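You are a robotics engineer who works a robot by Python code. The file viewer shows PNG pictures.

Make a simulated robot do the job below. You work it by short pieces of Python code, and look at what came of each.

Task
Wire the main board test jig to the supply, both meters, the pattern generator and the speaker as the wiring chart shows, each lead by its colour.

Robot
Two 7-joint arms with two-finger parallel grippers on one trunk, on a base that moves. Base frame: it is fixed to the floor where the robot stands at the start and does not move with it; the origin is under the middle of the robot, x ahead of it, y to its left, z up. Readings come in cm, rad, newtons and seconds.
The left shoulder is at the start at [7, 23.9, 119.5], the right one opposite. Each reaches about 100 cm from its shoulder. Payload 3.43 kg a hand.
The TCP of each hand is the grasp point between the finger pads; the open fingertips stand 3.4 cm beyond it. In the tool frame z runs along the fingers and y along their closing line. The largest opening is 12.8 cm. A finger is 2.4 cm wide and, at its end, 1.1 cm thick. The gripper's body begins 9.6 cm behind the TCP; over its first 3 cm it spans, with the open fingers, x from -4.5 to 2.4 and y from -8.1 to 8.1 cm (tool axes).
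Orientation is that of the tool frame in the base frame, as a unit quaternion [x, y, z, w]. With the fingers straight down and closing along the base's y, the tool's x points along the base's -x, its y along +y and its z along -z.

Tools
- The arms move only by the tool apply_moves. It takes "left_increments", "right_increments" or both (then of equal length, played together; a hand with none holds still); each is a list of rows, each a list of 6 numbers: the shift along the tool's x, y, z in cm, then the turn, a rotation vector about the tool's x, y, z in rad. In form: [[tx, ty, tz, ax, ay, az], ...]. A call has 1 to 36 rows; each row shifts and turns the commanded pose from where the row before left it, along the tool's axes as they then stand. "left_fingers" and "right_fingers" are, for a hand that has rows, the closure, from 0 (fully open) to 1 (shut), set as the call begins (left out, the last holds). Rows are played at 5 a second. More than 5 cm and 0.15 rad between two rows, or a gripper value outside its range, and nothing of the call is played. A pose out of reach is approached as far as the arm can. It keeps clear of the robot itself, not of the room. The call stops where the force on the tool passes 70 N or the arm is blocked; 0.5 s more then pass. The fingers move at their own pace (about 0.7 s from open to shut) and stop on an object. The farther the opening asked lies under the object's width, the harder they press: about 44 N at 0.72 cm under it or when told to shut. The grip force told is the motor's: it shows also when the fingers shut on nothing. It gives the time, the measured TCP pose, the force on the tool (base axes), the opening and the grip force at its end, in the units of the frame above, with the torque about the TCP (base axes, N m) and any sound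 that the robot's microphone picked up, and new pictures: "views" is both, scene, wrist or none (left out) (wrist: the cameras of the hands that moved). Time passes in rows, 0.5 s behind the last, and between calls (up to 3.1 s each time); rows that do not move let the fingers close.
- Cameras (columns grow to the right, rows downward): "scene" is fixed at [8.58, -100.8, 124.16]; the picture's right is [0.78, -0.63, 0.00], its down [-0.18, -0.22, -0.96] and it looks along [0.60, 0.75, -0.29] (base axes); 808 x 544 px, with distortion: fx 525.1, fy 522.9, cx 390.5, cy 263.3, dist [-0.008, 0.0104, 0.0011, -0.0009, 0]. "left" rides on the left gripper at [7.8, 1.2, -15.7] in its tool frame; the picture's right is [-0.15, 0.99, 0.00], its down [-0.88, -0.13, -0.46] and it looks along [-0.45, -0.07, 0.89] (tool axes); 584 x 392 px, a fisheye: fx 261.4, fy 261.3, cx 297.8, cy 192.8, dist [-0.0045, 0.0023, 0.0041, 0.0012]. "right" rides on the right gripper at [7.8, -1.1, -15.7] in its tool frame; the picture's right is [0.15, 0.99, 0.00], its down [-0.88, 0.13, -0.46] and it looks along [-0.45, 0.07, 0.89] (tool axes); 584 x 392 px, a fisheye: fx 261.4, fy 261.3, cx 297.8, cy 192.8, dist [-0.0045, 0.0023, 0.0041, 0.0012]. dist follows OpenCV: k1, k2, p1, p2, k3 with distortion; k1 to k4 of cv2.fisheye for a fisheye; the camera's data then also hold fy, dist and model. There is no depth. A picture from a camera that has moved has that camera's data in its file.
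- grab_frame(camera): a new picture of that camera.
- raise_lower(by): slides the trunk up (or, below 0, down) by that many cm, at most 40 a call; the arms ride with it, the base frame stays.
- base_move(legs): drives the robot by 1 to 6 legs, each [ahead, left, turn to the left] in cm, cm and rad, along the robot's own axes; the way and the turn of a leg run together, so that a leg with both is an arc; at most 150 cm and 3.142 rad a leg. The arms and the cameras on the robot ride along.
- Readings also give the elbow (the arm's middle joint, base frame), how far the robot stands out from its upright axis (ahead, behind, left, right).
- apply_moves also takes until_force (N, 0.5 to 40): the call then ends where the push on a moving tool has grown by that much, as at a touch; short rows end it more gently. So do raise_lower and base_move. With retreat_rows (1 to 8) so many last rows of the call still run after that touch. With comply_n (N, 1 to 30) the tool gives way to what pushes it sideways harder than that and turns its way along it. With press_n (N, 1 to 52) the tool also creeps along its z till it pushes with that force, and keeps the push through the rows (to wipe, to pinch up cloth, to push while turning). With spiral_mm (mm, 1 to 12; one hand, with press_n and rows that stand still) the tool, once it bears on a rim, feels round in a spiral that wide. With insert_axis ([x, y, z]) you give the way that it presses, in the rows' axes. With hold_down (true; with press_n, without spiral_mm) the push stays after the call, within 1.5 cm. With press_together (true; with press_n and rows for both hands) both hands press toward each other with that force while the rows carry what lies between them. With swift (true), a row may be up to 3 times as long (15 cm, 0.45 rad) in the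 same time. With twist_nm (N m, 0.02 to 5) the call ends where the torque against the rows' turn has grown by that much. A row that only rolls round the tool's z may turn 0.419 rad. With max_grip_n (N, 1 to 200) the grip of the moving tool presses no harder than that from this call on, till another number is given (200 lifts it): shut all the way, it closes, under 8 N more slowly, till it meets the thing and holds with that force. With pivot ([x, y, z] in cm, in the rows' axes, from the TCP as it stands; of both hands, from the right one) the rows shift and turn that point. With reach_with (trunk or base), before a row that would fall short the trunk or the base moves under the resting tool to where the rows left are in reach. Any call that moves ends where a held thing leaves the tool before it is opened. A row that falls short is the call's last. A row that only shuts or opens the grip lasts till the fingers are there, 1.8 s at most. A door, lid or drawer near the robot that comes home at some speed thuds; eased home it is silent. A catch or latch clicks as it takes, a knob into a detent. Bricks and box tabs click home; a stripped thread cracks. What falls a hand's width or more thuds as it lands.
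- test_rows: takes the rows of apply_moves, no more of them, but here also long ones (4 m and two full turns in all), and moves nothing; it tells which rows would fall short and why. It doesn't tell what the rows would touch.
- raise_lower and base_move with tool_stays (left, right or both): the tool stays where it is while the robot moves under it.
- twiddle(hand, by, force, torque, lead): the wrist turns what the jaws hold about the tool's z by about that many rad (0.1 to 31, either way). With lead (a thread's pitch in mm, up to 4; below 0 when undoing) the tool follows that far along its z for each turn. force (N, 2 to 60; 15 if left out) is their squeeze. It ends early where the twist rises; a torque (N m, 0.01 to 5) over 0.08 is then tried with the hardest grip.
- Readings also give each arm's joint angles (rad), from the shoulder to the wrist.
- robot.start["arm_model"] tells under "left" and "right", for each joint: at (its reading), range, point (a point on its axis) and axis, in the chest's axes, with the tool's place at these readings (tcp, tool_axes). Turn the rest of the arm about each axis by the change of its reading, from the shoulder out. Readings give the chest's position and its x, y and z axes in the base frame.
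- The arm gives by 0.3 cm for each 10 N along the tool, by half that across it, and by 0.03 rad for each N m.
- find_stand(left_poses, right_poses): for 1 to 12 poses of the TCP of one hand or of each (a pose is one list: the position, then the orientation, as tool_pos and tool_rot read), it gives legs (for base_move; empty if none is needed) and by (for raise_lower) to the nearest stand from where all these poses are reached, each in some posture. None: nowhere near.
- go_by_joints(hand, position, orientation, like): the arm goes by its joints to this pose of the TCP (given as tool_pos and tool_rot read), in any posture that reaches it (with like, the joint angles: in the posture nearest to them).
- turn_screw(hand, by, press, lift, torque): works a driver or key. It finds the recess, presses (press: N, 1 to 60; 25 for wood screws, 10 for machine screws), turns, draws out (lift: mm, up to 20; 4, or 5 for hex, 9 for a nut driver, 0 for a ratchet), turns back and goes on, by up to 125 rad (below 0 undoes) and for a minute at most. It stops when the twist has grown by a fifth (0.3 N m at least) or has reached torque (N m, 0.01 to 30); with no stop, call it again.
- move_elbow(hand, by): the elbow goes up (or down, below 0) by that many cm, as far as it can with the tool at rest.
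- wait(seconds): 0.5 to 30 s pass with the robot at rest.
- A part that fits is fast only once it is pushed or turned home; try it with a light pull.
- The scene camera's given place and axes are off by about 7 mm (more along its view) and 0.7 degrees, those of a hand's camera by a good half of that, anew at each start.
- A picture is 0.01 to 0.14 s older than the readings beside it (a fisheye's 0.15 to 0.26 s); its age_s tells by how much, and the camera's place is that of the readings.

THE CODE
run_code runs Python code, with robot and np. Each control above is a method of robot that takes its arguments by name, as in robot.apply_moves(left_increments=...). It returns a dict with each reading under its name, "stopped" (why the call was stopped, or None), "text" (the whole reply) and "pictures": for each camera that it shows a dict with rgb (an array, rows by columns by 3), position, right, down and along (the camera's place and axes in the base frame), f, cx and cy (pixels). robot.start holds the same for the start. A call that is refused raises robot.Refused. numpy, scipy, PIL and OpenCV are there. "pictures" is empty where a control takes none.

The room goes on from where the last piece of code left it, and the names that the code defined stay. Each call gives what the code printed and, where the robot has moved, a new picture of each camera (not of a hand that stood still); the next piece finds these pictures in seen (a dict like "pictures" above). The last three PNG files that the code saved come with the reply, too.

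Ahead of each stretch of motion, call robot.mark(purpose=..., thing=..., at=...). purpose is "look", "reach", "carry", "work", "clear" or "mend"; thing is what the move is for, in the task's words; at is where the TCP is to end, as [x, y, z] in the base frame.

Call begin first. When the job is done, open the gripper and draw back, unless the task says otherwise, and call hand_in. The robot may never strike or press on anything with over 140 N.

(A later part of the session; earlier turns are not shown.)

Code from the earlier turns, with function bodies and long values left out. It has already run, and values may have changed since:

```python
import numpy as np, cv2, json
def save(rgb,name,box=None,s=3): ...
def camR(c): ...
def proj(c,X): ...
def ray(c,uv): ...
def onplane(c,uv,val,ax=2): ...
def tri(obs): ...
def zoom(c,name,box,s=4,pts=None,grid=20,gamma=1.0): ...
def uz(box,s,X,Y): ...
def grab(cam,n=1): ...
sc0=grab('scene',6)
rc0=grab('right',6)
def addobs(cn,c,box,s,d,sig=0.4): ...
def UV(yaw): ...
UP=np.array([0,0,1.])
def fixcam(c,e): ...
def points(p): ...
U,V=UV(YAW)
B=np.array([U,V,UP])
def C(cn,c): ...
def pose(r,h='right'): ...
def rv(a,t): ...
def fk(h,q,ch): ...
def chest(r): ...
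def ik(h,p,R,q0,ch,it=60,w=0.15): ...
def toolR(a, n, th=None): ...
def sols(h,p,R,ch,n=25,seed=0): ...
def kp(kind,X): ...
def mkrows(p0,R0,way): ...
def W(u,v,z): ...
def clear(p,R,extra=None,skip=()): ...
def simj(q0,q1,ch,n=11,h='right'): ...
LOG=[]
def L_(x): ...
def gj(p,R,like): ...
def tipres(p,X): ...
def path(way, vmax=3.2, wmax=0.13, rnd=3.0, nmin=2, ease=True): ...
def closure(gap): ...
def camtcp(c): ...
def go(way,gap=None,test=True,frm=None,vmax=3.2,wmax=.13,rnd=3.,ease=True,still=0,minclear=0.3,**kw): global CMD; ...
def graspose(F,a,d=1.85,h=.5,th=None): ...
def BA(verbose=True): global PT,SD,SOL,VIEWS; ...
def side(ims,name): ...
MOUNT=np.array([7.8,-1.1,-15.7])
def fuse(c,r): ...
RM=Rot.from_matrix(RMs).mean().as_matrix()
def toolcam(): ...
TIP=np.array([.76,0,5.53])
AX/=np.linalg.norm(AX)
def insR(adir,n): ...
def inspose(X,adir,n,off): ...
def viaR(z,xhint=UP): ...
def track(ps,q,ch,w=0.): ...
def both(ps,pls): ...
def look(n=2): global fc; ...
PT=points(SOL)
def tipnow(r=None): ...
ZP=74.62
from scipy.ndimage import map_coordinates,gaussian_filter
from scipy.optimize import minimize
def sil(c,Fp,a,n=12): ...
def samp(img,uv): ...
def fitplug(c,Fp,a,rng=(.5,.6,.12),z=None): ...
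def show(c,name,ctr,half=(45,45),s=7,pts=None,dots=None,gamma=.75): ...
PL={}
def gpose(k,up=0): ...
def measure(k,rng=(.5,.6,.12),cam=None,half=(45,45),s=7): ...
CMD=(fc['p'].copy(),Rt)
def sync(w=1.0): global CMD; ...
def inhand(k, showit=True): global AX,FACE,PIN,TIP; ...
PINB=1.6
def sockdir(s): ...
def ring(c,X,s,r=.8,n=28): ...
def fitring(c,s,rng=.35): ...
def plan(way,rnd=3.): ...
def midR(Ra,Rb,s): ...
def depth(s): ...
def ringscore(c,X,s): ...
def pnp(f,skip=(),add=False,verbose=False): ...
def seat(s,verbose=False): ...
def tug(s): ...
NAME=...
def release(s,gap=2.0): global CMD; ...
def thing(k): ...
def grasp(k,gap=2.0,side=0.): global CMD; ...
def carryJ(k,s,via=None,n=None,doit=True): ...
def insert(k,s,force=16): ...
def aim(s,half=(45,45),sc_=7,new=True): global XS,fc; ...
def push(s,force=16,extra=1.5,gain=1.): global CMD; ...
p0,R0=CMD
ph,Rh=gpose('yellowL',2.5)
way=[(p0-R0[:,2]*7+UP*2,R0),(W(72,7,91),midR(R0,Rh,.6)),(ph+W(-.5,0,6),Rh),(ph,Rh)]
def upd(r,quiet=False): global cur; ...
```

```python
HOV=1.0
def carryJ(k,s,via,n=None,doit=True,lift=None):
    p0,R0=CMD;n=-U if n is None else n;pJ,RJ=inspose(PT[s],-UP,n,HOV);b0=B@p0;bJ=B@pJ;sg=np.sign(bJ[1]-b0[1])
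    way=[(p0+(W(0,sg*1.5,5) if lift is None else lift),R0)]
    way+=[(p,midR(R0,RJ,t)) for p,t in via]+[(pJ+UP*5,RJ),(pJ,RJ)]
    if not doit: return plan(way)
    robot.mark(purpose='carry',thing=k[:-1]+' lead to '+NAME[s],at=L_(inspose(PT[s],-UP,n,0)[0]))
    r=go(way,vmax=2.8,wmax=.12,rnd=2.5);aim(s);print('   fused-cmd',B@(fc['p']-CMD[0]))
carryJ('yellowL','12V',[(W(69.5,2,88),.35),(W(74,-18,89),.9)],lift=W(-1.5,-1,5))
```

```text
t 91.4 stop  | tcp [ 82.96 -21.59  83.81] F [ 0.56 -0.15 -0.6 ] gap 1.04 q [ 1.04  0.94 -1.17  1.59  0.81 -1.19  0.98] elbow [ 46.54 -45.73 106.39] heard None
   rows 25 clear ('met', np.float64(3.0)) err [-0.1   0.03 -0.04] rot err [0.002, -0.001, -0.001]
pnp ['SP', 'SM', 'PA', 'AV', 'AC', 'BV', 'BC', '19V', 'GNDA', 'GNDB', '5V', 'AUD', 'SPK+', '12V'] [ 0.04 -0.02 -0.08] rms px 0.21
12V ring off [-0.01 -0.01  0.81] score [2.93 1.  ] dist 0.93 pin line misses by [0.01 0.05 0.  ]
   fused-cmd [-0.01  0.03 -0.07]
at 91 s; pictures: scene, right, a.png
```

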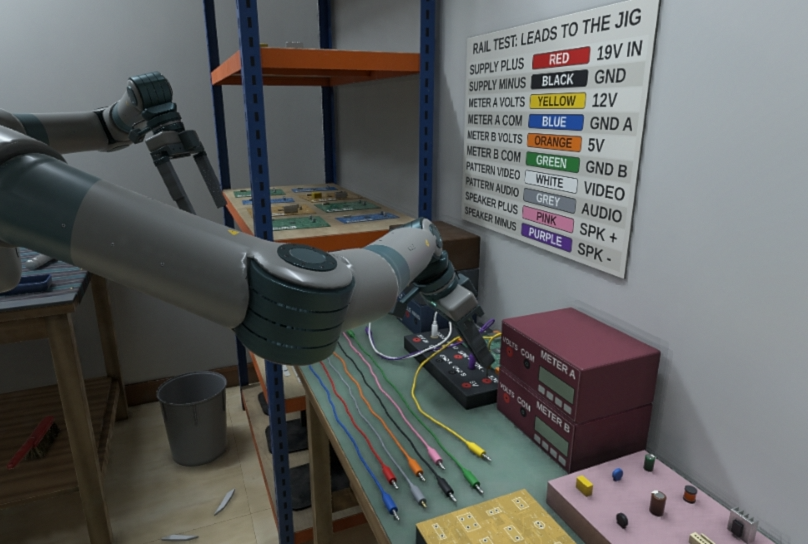

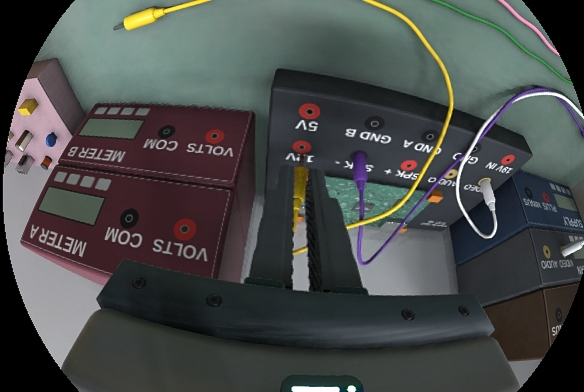

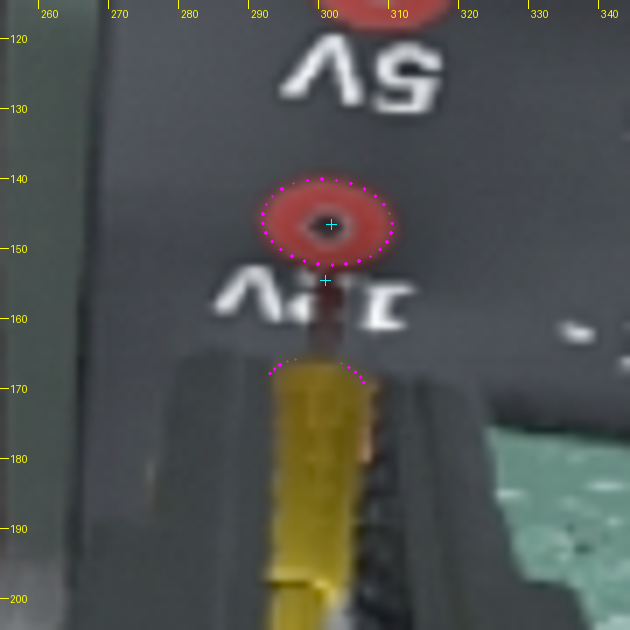

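```python
ok=insert('yellowL','12V')
if ok: release('12V')
def overview(box=(280,290,540,530),s=5,n=2):
    global scn
    scn=grab('scene',n);zoom(scn,'b.png',box,s,gamma=.75)
overview()
```

```text
push: stopped in row 14 (rig heard snap depth 1.64 of 1.60 F [-2.61  0.38  2.3 ] gap 1.04
12V face gap -0.02 [-0.01 -0.   -0.02]
pull: from 2.3 stopped in row 10 (r now -2.1 heard None
12V face gap 0.01 [ 0.   -0.    0.01]
released: gap 2.04 F [ 0.54 -0.78  0.  ] None
at 98 s; pictures: scene, right, a.png, b.png
```

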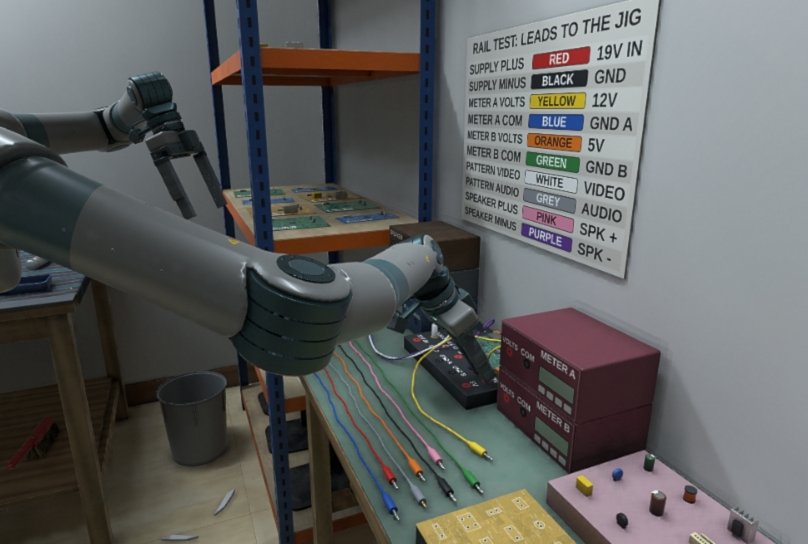

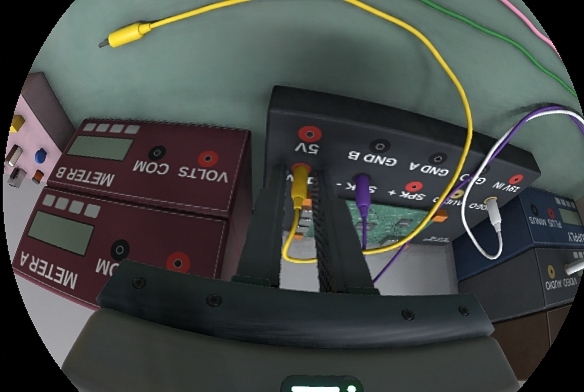

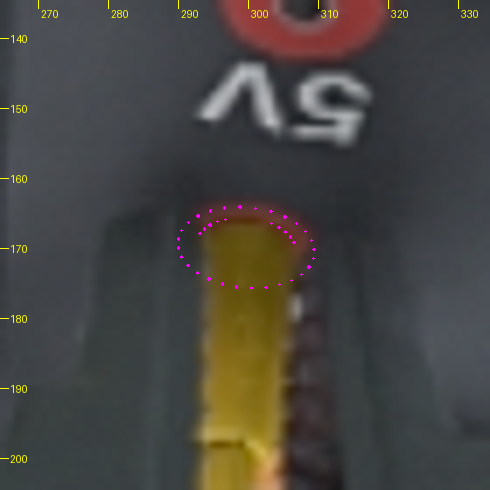

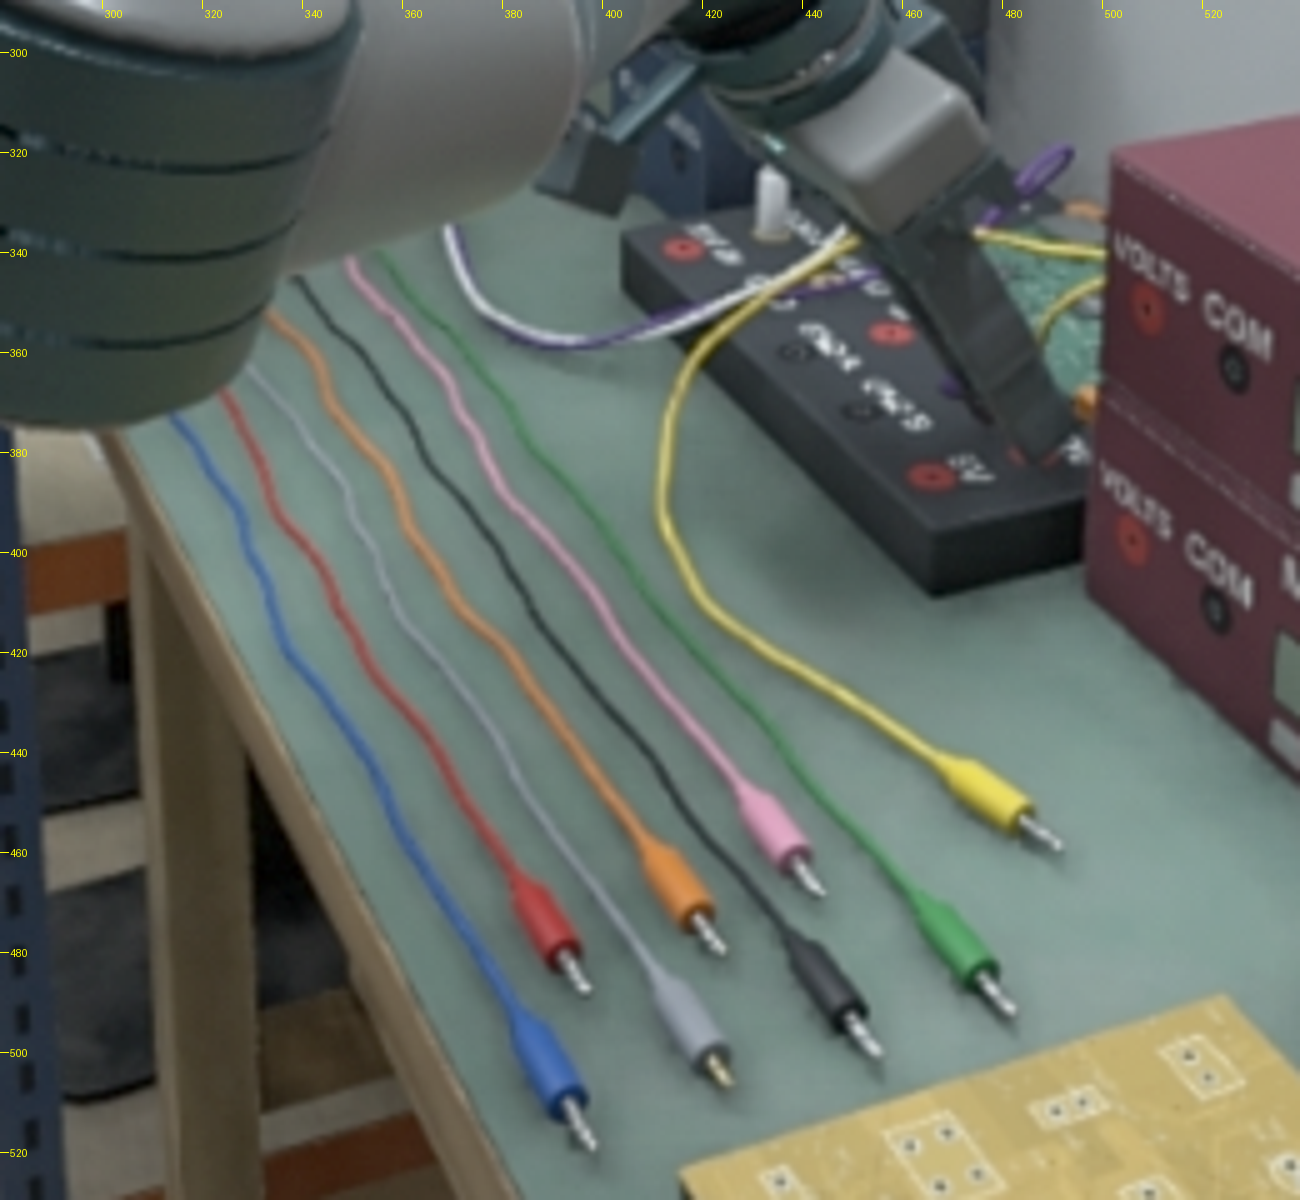

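```python
for k in PL:
    if k[-1]=='R' and k[:-1] not in('white','purple'): PL[k]=(PT[k]+V*.25,PL[k][1])
def reach(k,via,ret=None,doit=True,gap=2.0,over=None):
    p0,R0=CMD;ph,Rh=gpose(k,2.5)
    way=[(p0+(-R0[:,2]*7+UP*2 if ret is None else ret),R0)]+[(p,midR(R0,Rh,t) if np.isscalar(t) else t) for p,t in via]+[(ph+(UP*5 if over is None else over),Rh),(ph,Rh)]
    if not doit: return plan(way)
    robot.mark(purpose='reach',thing=thing(k),at=L_(gpose(k)[0]))
    r=go(way,gap=gap,minclear=0.2,rnd=2.5);measure(k,half=(45,50),s=6)
reach('greyR',[(W(69,-31,88),.6)])
```

```text
t 102.8 stop  | tcp [ 62.71 -38.06  79.26] F [-0.08  0.29  0.7 ] gap 2.04 q [ 1.44  0.85 -2.15  1.7   1.05 -1.88 -0.27] elbow [ 50.56 -41.89 113.53] heard None
   rows 22 clear ('jig', np.float64(1.8)) err [ 0.02 -0.13 -0.12] rot err [0.002, -0.005, -0.001]
greyR moved by [0.38 0.12 0.03] face [ 63.12 -42.14  74.62] dir [0.031, -1.0, 0.0]
at 103 s; pictures: scene, right, a.png
```

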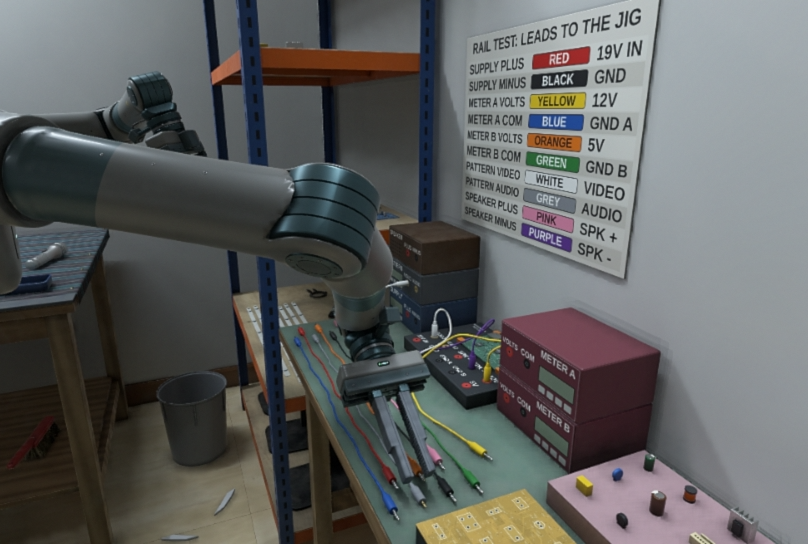

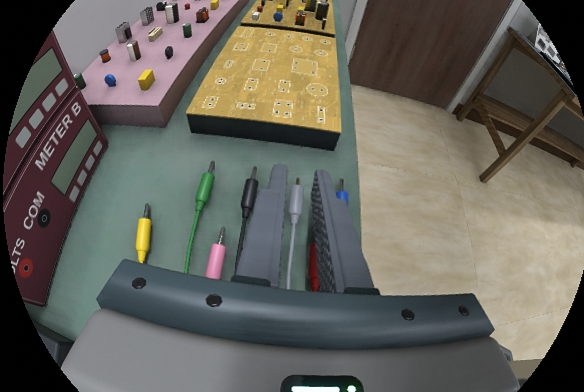

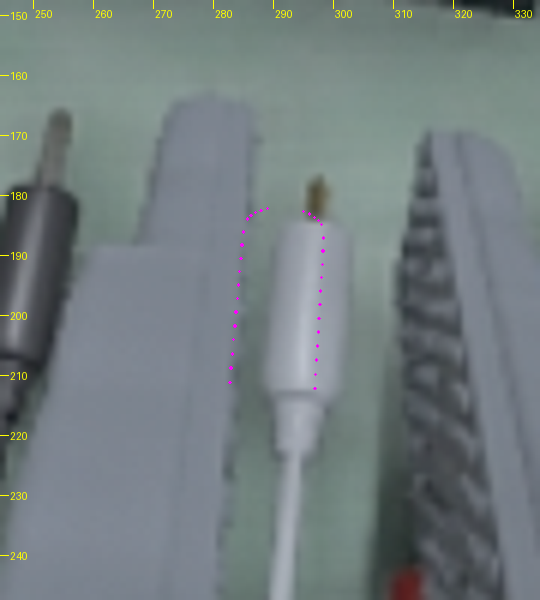

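```python
REF={'blue':(50,100,200),'red':(190,50,55),'grey':(150,152,168),'orange':(225,125,55),'black':(48,48,54),'pink':(230,150,185),'green':(55,140,65),'yellow':(220,195,60),'purple':(115,70,175),'white':(235,235,238)}
def feat(rgb):
    l=np.log(np.asarray(rgb,float)+8);m=l.mean(-1,keepdims=True);return np.concatenate([(l-m)*3,m*.6],-1)
def fitplug(c,Fp,a,rng=(.5,.6,.12),z=None,col=None):
    img=feat(c['rgb']);s=np.cross(UP,a);Fp=np.r_[Fp[:2],ZP if z is None else z]
    m=feat(REF[col])-feat((110,135,122));nm=np.linalg.norm(m);m/=nm
    im1=(img@m)[...,None]
    def sm(uv): return map_coordinates(im1[...,0],[uv[:,1],uv[:,0]],order=1,mode='nearest')
    def mk(x):
        a2=a*np.cos(x[2])+s*np.sin(x[2]);return Fp-a*1.4+s*x[0]+a*x[1]+a2*1.4,a2
    def sc_(x):
        uv,nn=sil(c,*mk(x));d=(sm(uv-nn*1.2)-sm(uv+nn*1.2))/nm
        return -np.clip(d,-.3,1.).mean()
    g=[(x,y,w) for x in np.arange(-rng[0],rng[0]+.01,.1) for y in np.arange(-rng[1],rng[1]+.01,.15) for w in np.arange(-rng[2],rng[2]+.01,.06)]
    x=min(g,key=sc_);o=minimize(sc_,x,method='Nelder-Mead',options=dict(initial_simplex=np.array(x)+np.r_[[[0,0,0]],np.diag([.05,.07,.03])],xatol=.005,fatol=1e-3))
    return (*mk(o.x),np.r_[o.x,-o.fun])
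def measure(k,rng=(.5,.6,.12),cam=None,half=(45,45),s=7):
    c=C('right',look()) if cam is None else cam
    Fp,a,x=fitplug(c,*PL[k],rng=rng,col=k[:-1]);PL[k]=(Fp,a);print(k,'moved by / score',x,'face',B@Fp,'dir',np.round(B@a,3).tolist())
    show(c,'a.png',proj(c,Fp-a*1.4)[0],dots=sil(c,Fp,a)[0],half=half,s=s)
measure('greyR',cam=C('right',fc),half=(30,35),s=6)
```

```text
greyR moved by / score [-0.45 -0.09 -0.02  0.34] face [ 62.65 -42.07  74.62] dir [0.013, -1.0, 0.0]
at 103 s; pictures: a.png
```

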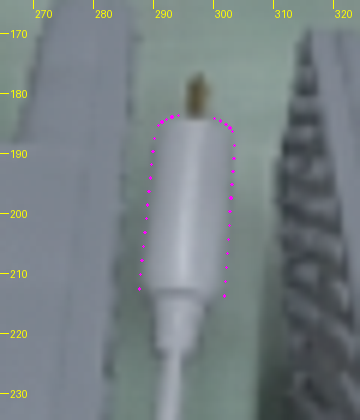

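```python
def inhand(k,showit=True):
    global TIP,AX,FACE,PIN
    c=C('right',fc);Fp,a=PL[k];R=fc['R'];p=fc['p']
    a=a-R[:,1]*(a@R[:,1]);a[2]=0;a/=np.linalg.norm(a);F0=Fp-R[:,1]*((Fp-p)@R[:,1])
    m=feat(REF[k[:-1]])-feat((110,135,122));im1=feat(c['rgb'])@m;best=[]
    def sm(uv): return map_coordinates(im1,[uv[:,1],uv[:,0]],order=1,mode='nearest')
    for y in np.arange(-.5,.51,.02):
        uv,nn=sil(c,F0+a*y,a);uv=uv[[-8,-7,-6,-5,-4,-3]];nn=nn[-8:-2];best.append(((sm(uv-nn*1.2)-sm(uv+nn*1.2)).mean(),y))
    y=max(best)[1];Fp=F0+a*y
    PIN=1.03 if k[:-1] in('white','grey') else PINB
    AX=CMD[1].T@a;AX[1]=0;AX/=np.linalg.norm(AX);FACE=R.T@(Fp-p);FACE[1]=0;TIP=FACE+AX*PIN
    print('in hand: shift',round(y,2),'face',FACE,'ax',AX)
    if showit: show(c,'a.png',(300,180),half=(26,34),s=7,dots=sil(toolcam(),FACE,AX)[0],pts=proj(toolcam(),TIP))
if grasp('greyR'):
    for n in (-V,W(-.35,-.937,0)):
        carryJ('greyR','AUD',[(W(70,-15,89),.6)],n=n,doit=False)
```

```text
t 105.2 stop stopped in row 8 (right hand): the force on the tool changed by as muc | tcp [ 62.56 -38.05  76.88] F [-0.38 -0.84  1.1 ] gap 2.04 q [ 1.38  0.82 -2.16  1.65  1.03 -1.84 -0.26] elbow [ 50.78 -40.75 112.14] heard None
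   rows 8 clear ('ybox', np.float64(5.5)) err [-0.04 -0.08  0.25] rot err [-0.001, -0.004, -0.001]
gap 1.01 F [0.29 0.08 0.4 ]
corner reading off by 0.09
in hand: shift 0.04 face [0.32 0.   4.69] ax [0.53 0.   0.85]
18 ('jig', np.float64(1.1))
[[ 1.4   0.82 -2.16  1.66  1.04 -1.85 -0.27  0.  ]
 [ 1.52  0.85 -2.    1.75  1.21 -1.8  -0.33  0.  ]
 [ 1.55  0.86 -1.78  1.68  1.43 -1.56 -0.45  0.  ]
 [ 1.45  0.8  -1.58  1.32  1.69 -1.28 -0.8   0.  ]
 [ 1.29  0.62 -1.41  0.79  1.95 -1.2  -1.27  0.  ]]
every row is in reach
18 ('jig', np.float64(1.1))
[[ 1.4   0.82 -2.16  1.66  1.04 -1.85 -0.27  0.  ]
 [ 1.52  0.85 -1.99  1.74  1.2  -1.81 -0.26  0.  ]
 [ 1.54  0.86 -1.77  1.71  1.38 -1.57 -0.24  0.  ]
 [ 1.44  0.85 -1.59  1.47  1.54 -1.21 -0.39  0.  ]
 [ 1.27  0.75 -1.44  1.13  1.75 -0.95 -0.68  0.  ]]
every row is in reach
at 106 s; pictures: scene, right, a.png
```

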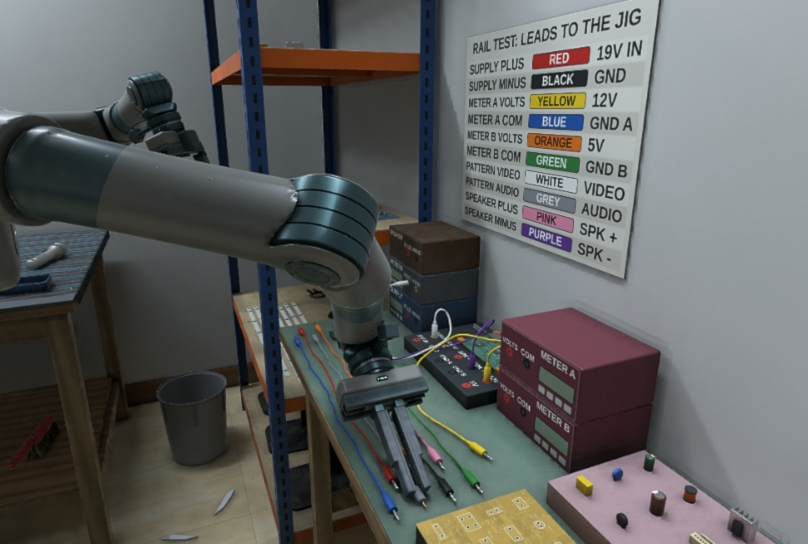

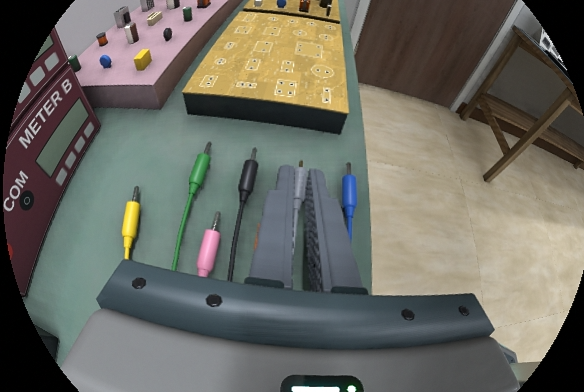

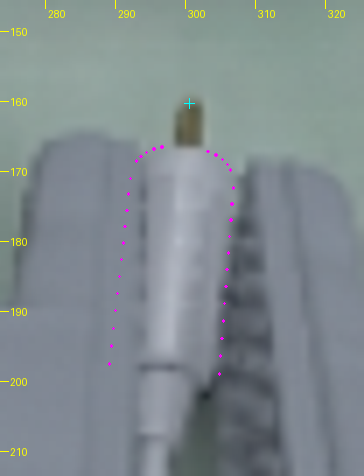

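```python
LOOKS=[]
def look(n=2):
    global fc
    fc=fuse(grab('right',n),cur);LOOKS.append(fc);return fc
def camfromlog(r):
    p,R=pose(r);c={a:b for a,b in rc0.items() if a!='rgb'};c['position']=p+R@MOUNT;c['right'],c['down'],c['along']=RM@R.T;return C('right',c)
lg={round(r['time_s']):r for r in LOG}
cA=camfromlog(lg[77]);cB=camfromlog(lg[98]);cS=C('scene',sc0)
def curve(c1,pts1,c2,pts2):
    pts2=np.array(pts2,float);dd=np.concatenate([np.linspace(a_,b_,30) for a_,b_ in zip(pts2[:-1],pts2[1:])])
    for uv in pts1:
        r=ray(c1,uv);ts=np.arange(5,60,.1);X=c1['position']+np.outer(ts,r);X=X[(X[:,2]>74)&(X[:,2]<92)];e=np.linalg.norm(proj(c2,X)[:,None]-dd[None],axis=2).min(1);i=e.argmin();print('  ',uv,B@X[i],round(e[i],1))
print('purple');curve(cA,[(135,260),(190,250),(212,215),(224,170),(226,130),(229,90),(245,55),(280,30)],cB,[(365,245),(370,282),(400,255),(440,215),(460,192),(478,158),(497,128),(525,111),(560,112)])
print('white');curve(cA,[(258,190),(232,160),(219,120),(223,80),(245,45)],cB,[(497,255),(480,252),(464,222),(467,185),(485,145),(510,118),(545,108)])
print('yellow');curve(cB,[(290,258),(365,254),(420,232),(455,185),(470,130),(460,80),(425,35)],cS,[(500,340),(474,337),(450,337),(432,349),(418,363),(412,385),(420,410),(468,442)])
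zoom(grab('scene',2),'b.png',(380,290,520,410),8,gamma=.7,grid=10)
```

```text
purple
   (135, 260) [ 89.18 -14.31  85.8 ] 11.1
   (190, 250) [ 96.06 -11.58  81.97] 0.3
   (212, 215) [90.11 -8.36 79.82] 0.3
   (224, 170) [85.04 -7.   78.  ] 0.4
   (226, 130) [81.65 -6.82 76.78] 0.7
   (229, 90) [78.69 -6.66 75.8 ] 0.1
   (245, 55) [76.24 -5.71 75.11] 0.3
   (280, 30) [74.28 -3.69 75.03] 0.5
white
   (258, 190) [86.59 -4.11 78.5 ] 0.5
   (232, 160) [83.6  -6.22 77.97] 0.4
   (219, 120) [80.46 -7.17 77.01] 0.7
   (223, 80) [77.75 -6.97 75.97] 0.5
   (245, 45) [75.34 -5.64 75.42] 0.5
yellow
   (290, 258) [ 76.53 -22.5   87.1 ] 0.2
   (365, 254) [ 85.68 -16.13  83.45] 1.4
   (420, 232) [91.5  -6.8  78.34] 0.5
   (455, 185) [ 80.53 -10.49  79.57] 0.1
   (470, 130) [ 77.04 -10.74  77.22] 0.2
   (460, 80) [ 75.17 -11.53  74.02] 1.3
   (425, 35) [ 72.23 -16.74  76.24] 2.9
at 106 s; pictures: b.png
```

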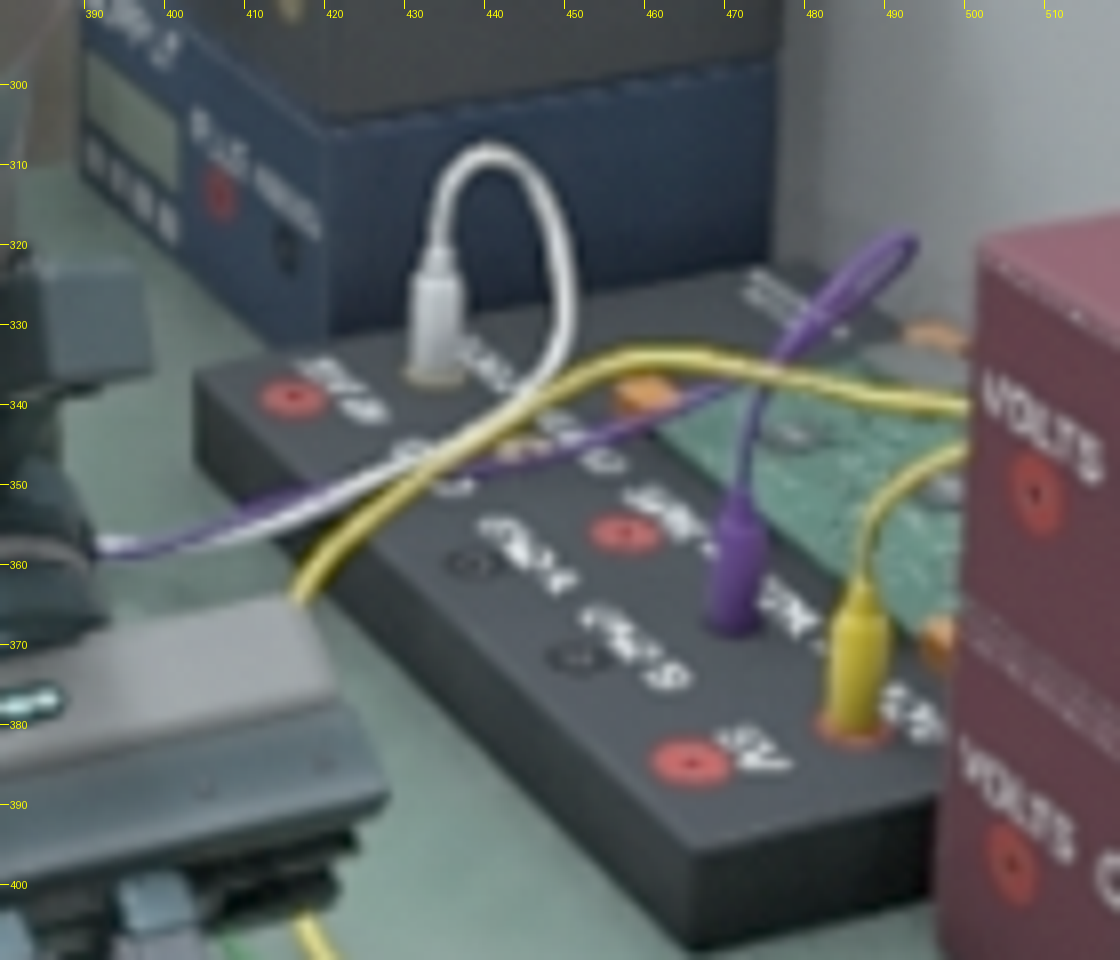

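```python
nR=W(-.17,-.985,0);nR/=np.linalg.norm(nR)
carryJ('greyR','AUD',[(W(69,-16,89),.55)],n=nR)
```

```text
t 110.8 stop  | tcp [84.68 -8.19 83.29] F [-0.29  0.64 -0.3 ] gap 1.01 q [ 1.26  0.71 -1.41  1.    1.85 -1.06 -0.98] elbow [ 52.52 -35.89 109.62] heard None
   rows 20 clear ('met', np.float64(1.6)) err [-0.14 -0.01  0.1 ] rot err [-0.003, -0.002, -0.001]
pnp ['GNDA', 'GNDB', 'AUD', 'SPK+'] [ 0.02  0.03 -0.01] rms px 0.12
AUD ring off [ 0.02 -0.01  0.82] score [4.23 0.96] dist 1.12 pin line misses by [-0.01  0.01  0.  ]
   fused-cmd [-0.    0.01  0.12]
at 111 s; pictures: scene, right, a.png
```

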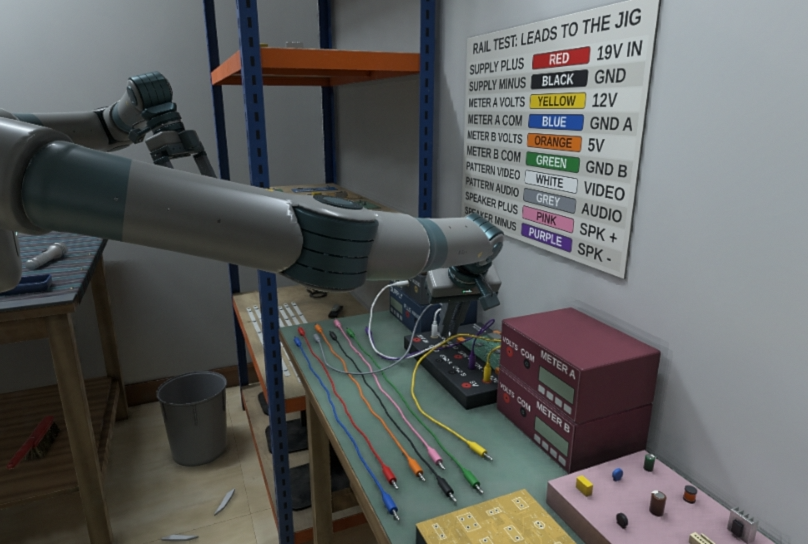

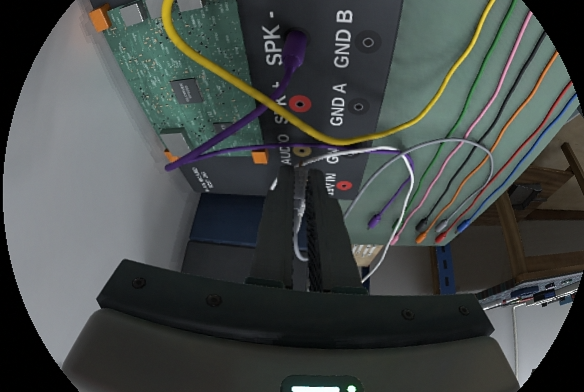

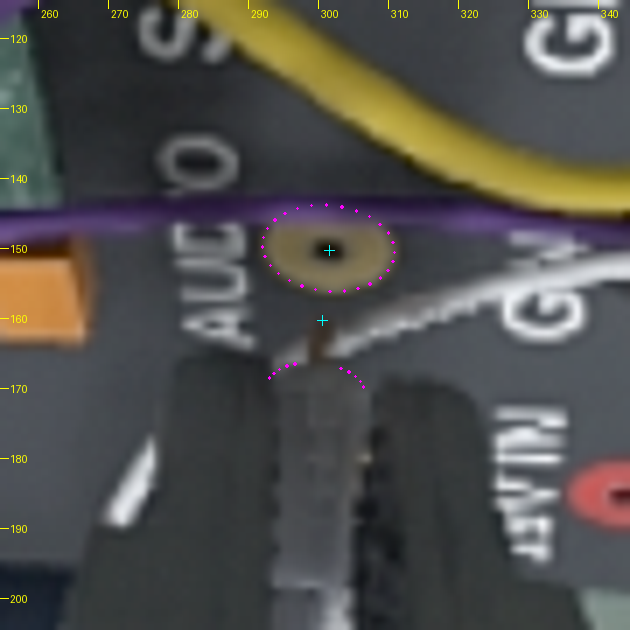

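```python
ok=insert('greyR','AUD')
if ok: release('AUD');show(fc,'b.png',(300,175),half=(45,40),s=6,gamma=.6)
```

```text
push: stopped in row 11 (rig heard snap depth 0.93 of 1.03 F [-2.65  0.16  3.8 ] gap 1.01
AUD face gap -0.01 [ 0.01 -0.1  -0.01]
pull: from 3.8 stopped in row 9 (ri now -3.6 heard None
AUD face gap 0.02 [ 0.02 -0.1   0.02]
released: gap 2.04 F [ 0.37 -0.2   0.  ] None
at 117 s; pictures: scene, right, a.png, b.png
```

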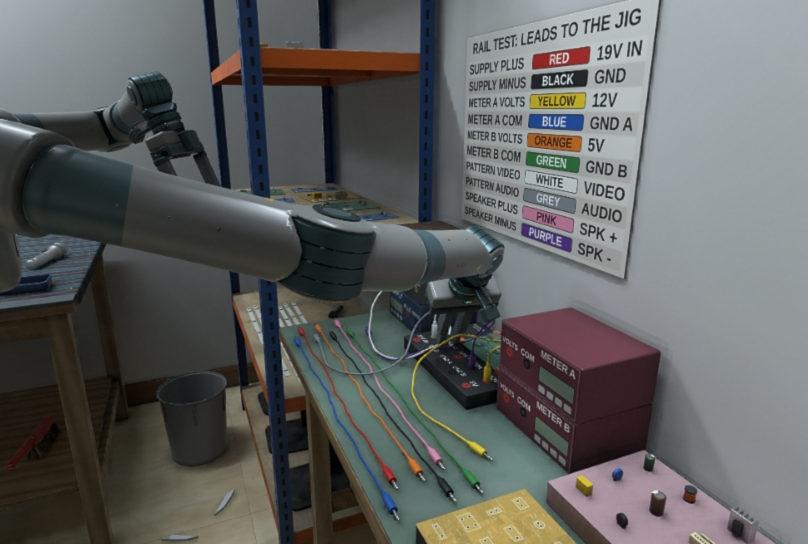

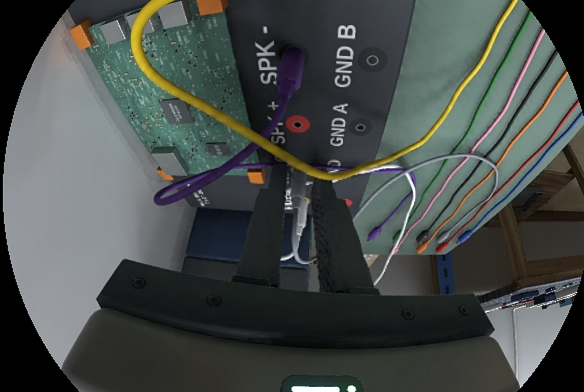

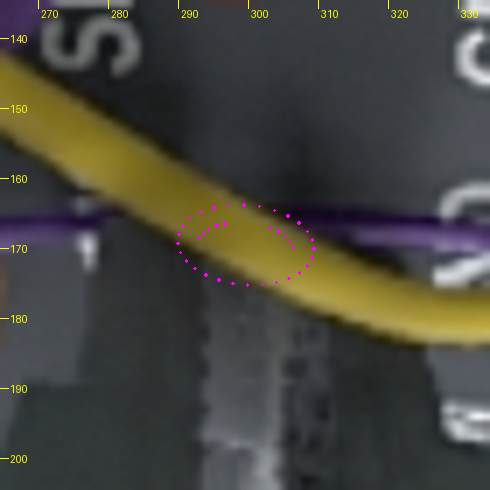

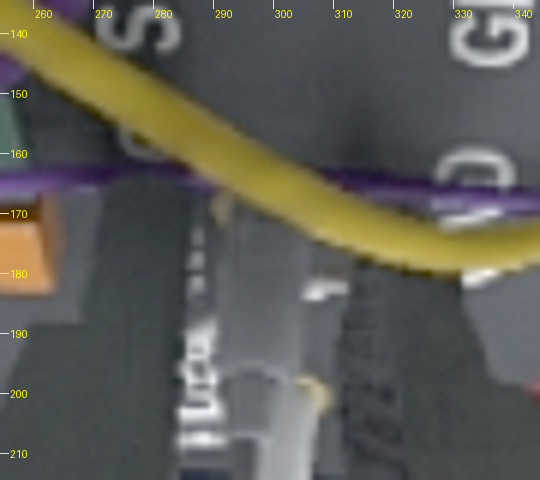

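```python
reach('blackR',[(W(72,-24,90),.45)],ret=W(0,-2,9))
```

```text
t 121.2 stop  | tcp [ 66.63 -38.05  79.11] F [0.17 0.47 0.  ] gap 2.04 q [ 1.43  0.81 -2.13  1.56  1.04 -1.84 -0.38] elbow [ 51.33 -40.03 112.92] heard None
   rows 19 clear ('met', np.float64(0.9)) err [-0.16 -0.14 -0.27] rot err [0.002, -0.002, 0.004]
blackR moved by / score [-0.09  0.14  0.    0.57] face [ 66.72 -42.14  74.62] dir [0.005, -1.0, 0.0]
at 121 s; pictures: scene, right, a.png
```

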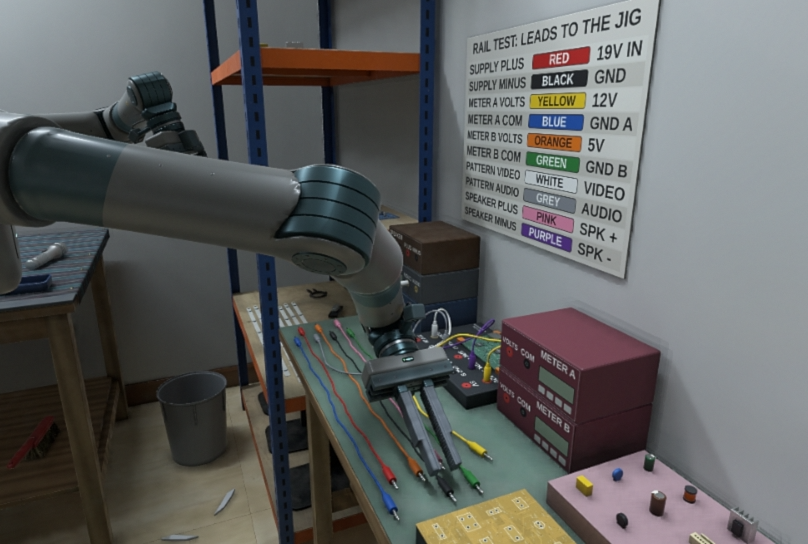

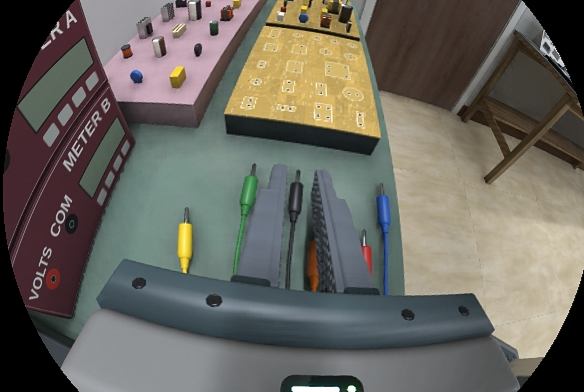

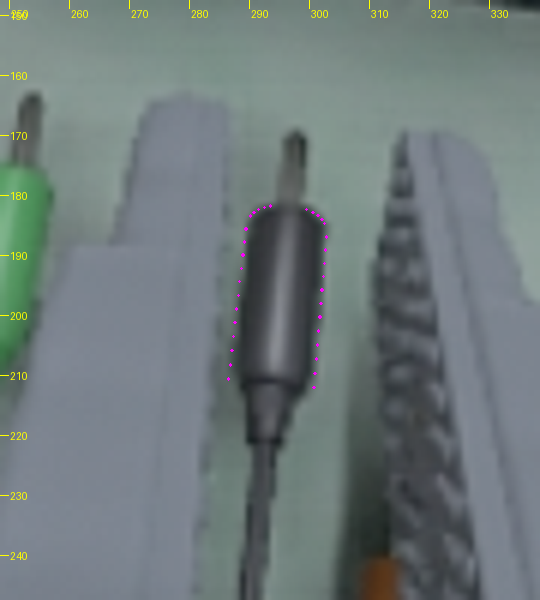

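```python
if grasp('blackR'):
    import shutil;shutil.copy('a.png','b.png')
    carryJ('blackR','GND',[(W(70.5,-17,89),.6)],n=-V)
```

```text
t 123.6 stop stopped in row 8 (right hand): the force on the tool changed by as muc | tcp [ 66.78 -37.94  76.91] F [ 0.58 -0.56  0.4 ] gap 2.04 q [ 1.39  0.79 -2.13  1.51  1.03 -1.81 -0.37] elbow [ 51.35 -39.31 111.35] heard None
   rows 8 clear ('ybox', np.float64(5.4)) err [0.08 0.1  0.28] rot err [-0.0, 0.0, 0.004]
gap 1.04 F [ 0.44 -0.08  0.7 ]
corner reading off by 0.02
in hand: shift -0.12 face [0.3  0.   4.67] ax [0.53 0.   0.85]
t 128.9 stop  | tcp [80.91 -8.09 83.95] F [ 0.51 -0.68 -0.5 ] gap 1.04 q [ 1.28  0.76 -1.44  1.11  1.91 -1.12 -1.09] elbow [ 51.75 -37.86 109.71] heard None
   rows 19 clear ('met', np.float64(1.9)) err [-0.1   0.13  0.21] rot err [-0.0, 0.001, 0.004]
pnp ['GNDA', 'GNDB', 'SPK+'] [ 0.1  -0.13 -0.07] rms px 0.09
GND ring off [ 0.32 -0.4   0.83] score [0.58 0.64] dist 1.16 pin line misses by [-0.37  0.41  0.  ]
   fused-cmd [-0.03  0.    0.16]
at 129 s; pictures: scene, right, b.png, a.png
```

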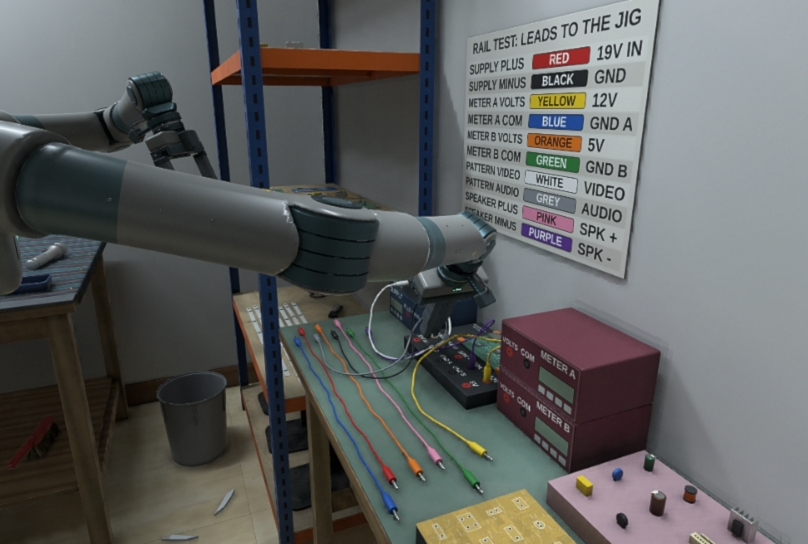

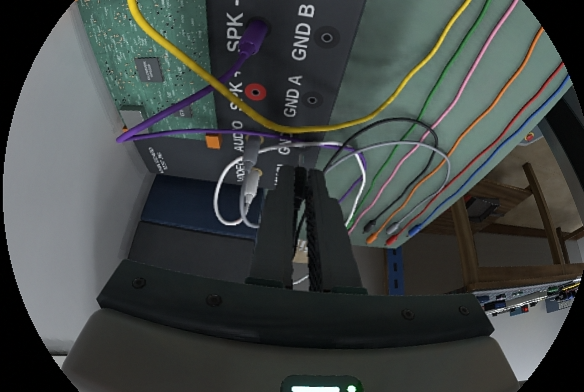

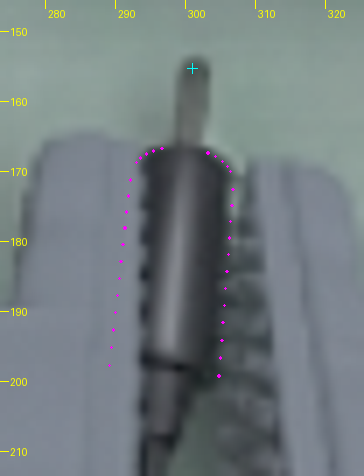

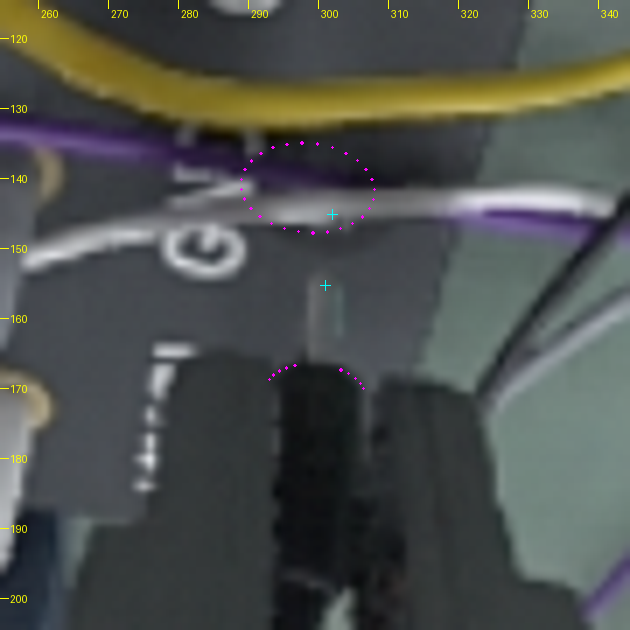

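```python
sync(1.)
def tipat(X,R): return (X-R@TIP,R)
R0=CMD[1];X=PT['GND']
robot.mark(purpose='work',thing='nudge the cables off jig GND',at=L_(tipat(X+UP*.3,R0)[0]))
r=go([tipat(X+W(0,.25,.2),R0),tipat(X+W(0,-1.3,.15),R0),tipat(X+W(0,0,.25),R0),tipat(X+W(0,0,.45),R0)],vmax=.45,rnd=.15,ease=False,test=False,until_force=4,minclear=0)
aim('GND')
```

```text
t 131.2 stop  | tcp [80.81 -8.21 83.26] F [ 0.53 -0.37  0.5 ] gap 1.04 q [ 1.26  0.75 -1.42  1.1   1.9  -1.11 -1.1 ] elbow [ 51.75 -37.66 109.12] heard None
   rows 9 clear ('met', np.float64(0.8)) err [-0.2   0.01  0.07] rot err [-0.002, 0.003, 0.001]
pnp ['GNDA', 'GNDB', 'SPK+'] [ 0.14 -0.16 -0.2 ] rms px 0.11
GND ring off [-0.15 -0.26  0.8 ] score [1.18 0.64] dist 0.39 pin line misses by [0.18 0.14 0.  ]
at 131 s; pictures: scene, right, a.png
```

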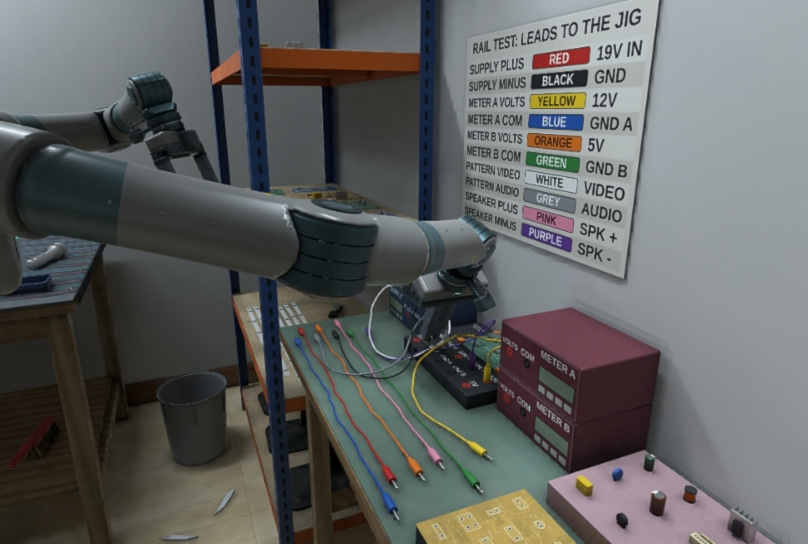

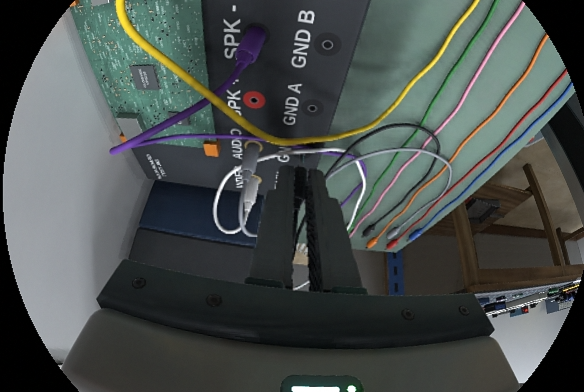

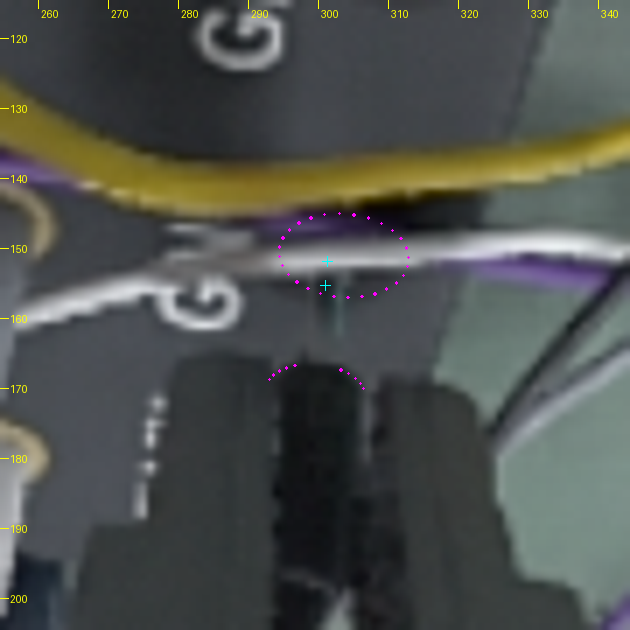

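```python
def aim(s,half=(45,45),sc_=7,new=True):
    global XS,fc
    if new: look()
    fc=pnp(fc,verbose=True)
    c=C('right',fc);XS,x=fitring(c,s,.25);sco=ringscore(c,XS,s)
    if sco[1]<.8 or abs(x[:2]).max()>.2: XS=PT[s].copy();x=np.array([0,0,.8]);print('ring hidden: using the model')
    d=sockdir(s);t=fc['p']+fc['R']@TIP;ax=fc['R']@AX;dist=((XS-t)@d)/(ax@d)
    print(s,'ring off',x,'score',np.round(sco,2),'dist',round(dist,2),'pin line misses by',B@(t+ax*dist-XS))
    show(c,'a.png',(300,160),half=half,s=sc_,dots=np.r_[ring(c,XS,s,x[2])[0],sil(toolcam(),FACE,AX)[0][-10:]],pts=proj(toolcam(),[TIP,TIP+AX*dist]))
XS=PT['GND']-V*.07
ok=insert('blackR','GND')
if ok: release('GND');show(fc,'b.png',(300,175),half=(45,40),s=6,gamma=.6)
```

```text
push: stopped in row 13 (rig heard snap depth 1.46 of 1.60 F [-1.3  -1.95  3.7 ] gap 1.04
GND face gap 0.05 [ 0.02 -0.03  0.05]
pull: from 3.7 stopped in row 10 (r now -0.7 heard None
GND face gap 0.05 [ 0.02 -0.01  0.05]
released: gap 2.03 F [0.07 0.12 0.3 ] None
at 137 s; pictures: scene, right, a.png, b.png
```

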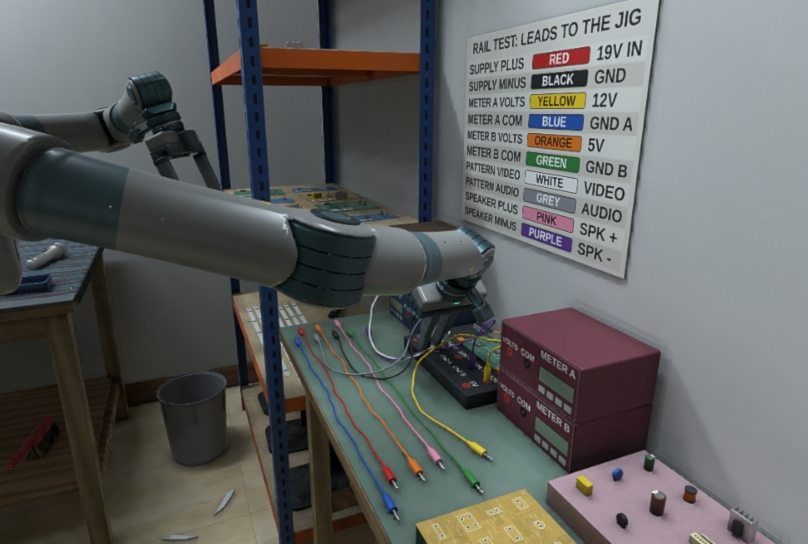

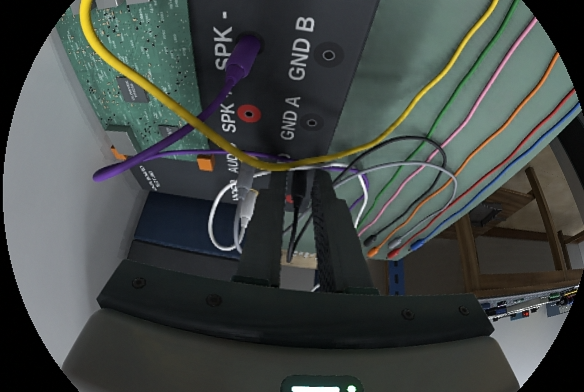

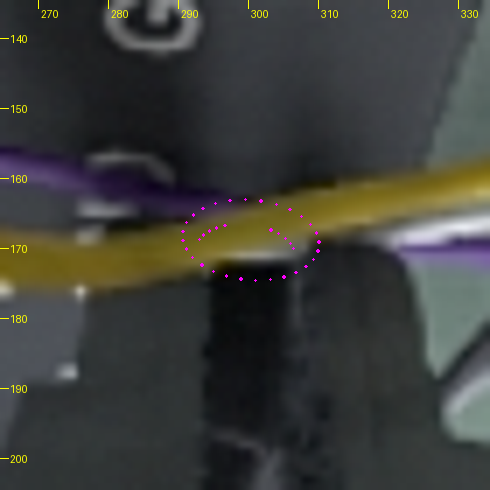

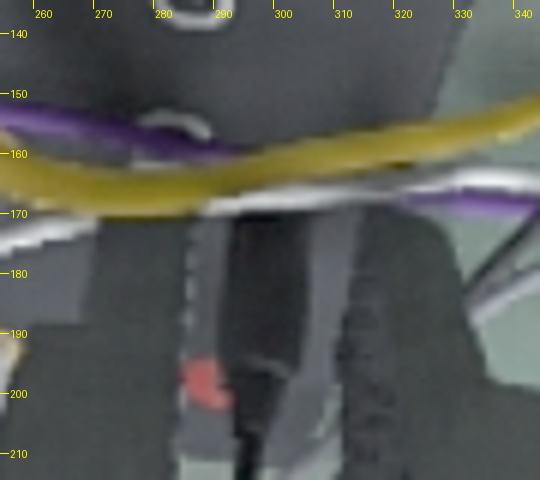

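```python
reach('pinkR',[(W(73,-21,89),.45)],ret=W(0,-2,9))
```

```text
t 141.6 stop  | tcp [ 68.55 -31.63  79.27] F [-0.4  0.3  0. ] gap 2.03 q [ 1.43  0.67 -2.11  1.46  1.13 -1.88 -0.36] elbow [ 53.67 -34.39 111.95] heard None
   rows 18 clear ('met', np.float64(1.5)) err [ 0.01 -0.17 -0.11] rot err [0.002, -0.003, 0.003]
pinkR moved by / score [-0.13  0.13 -0.01  0.6 ] face [ 68.31 -35.68  74.62] dir [-0.028, -1.0, 0.0]
at 142 s; pictures: scene, right, a.png
```

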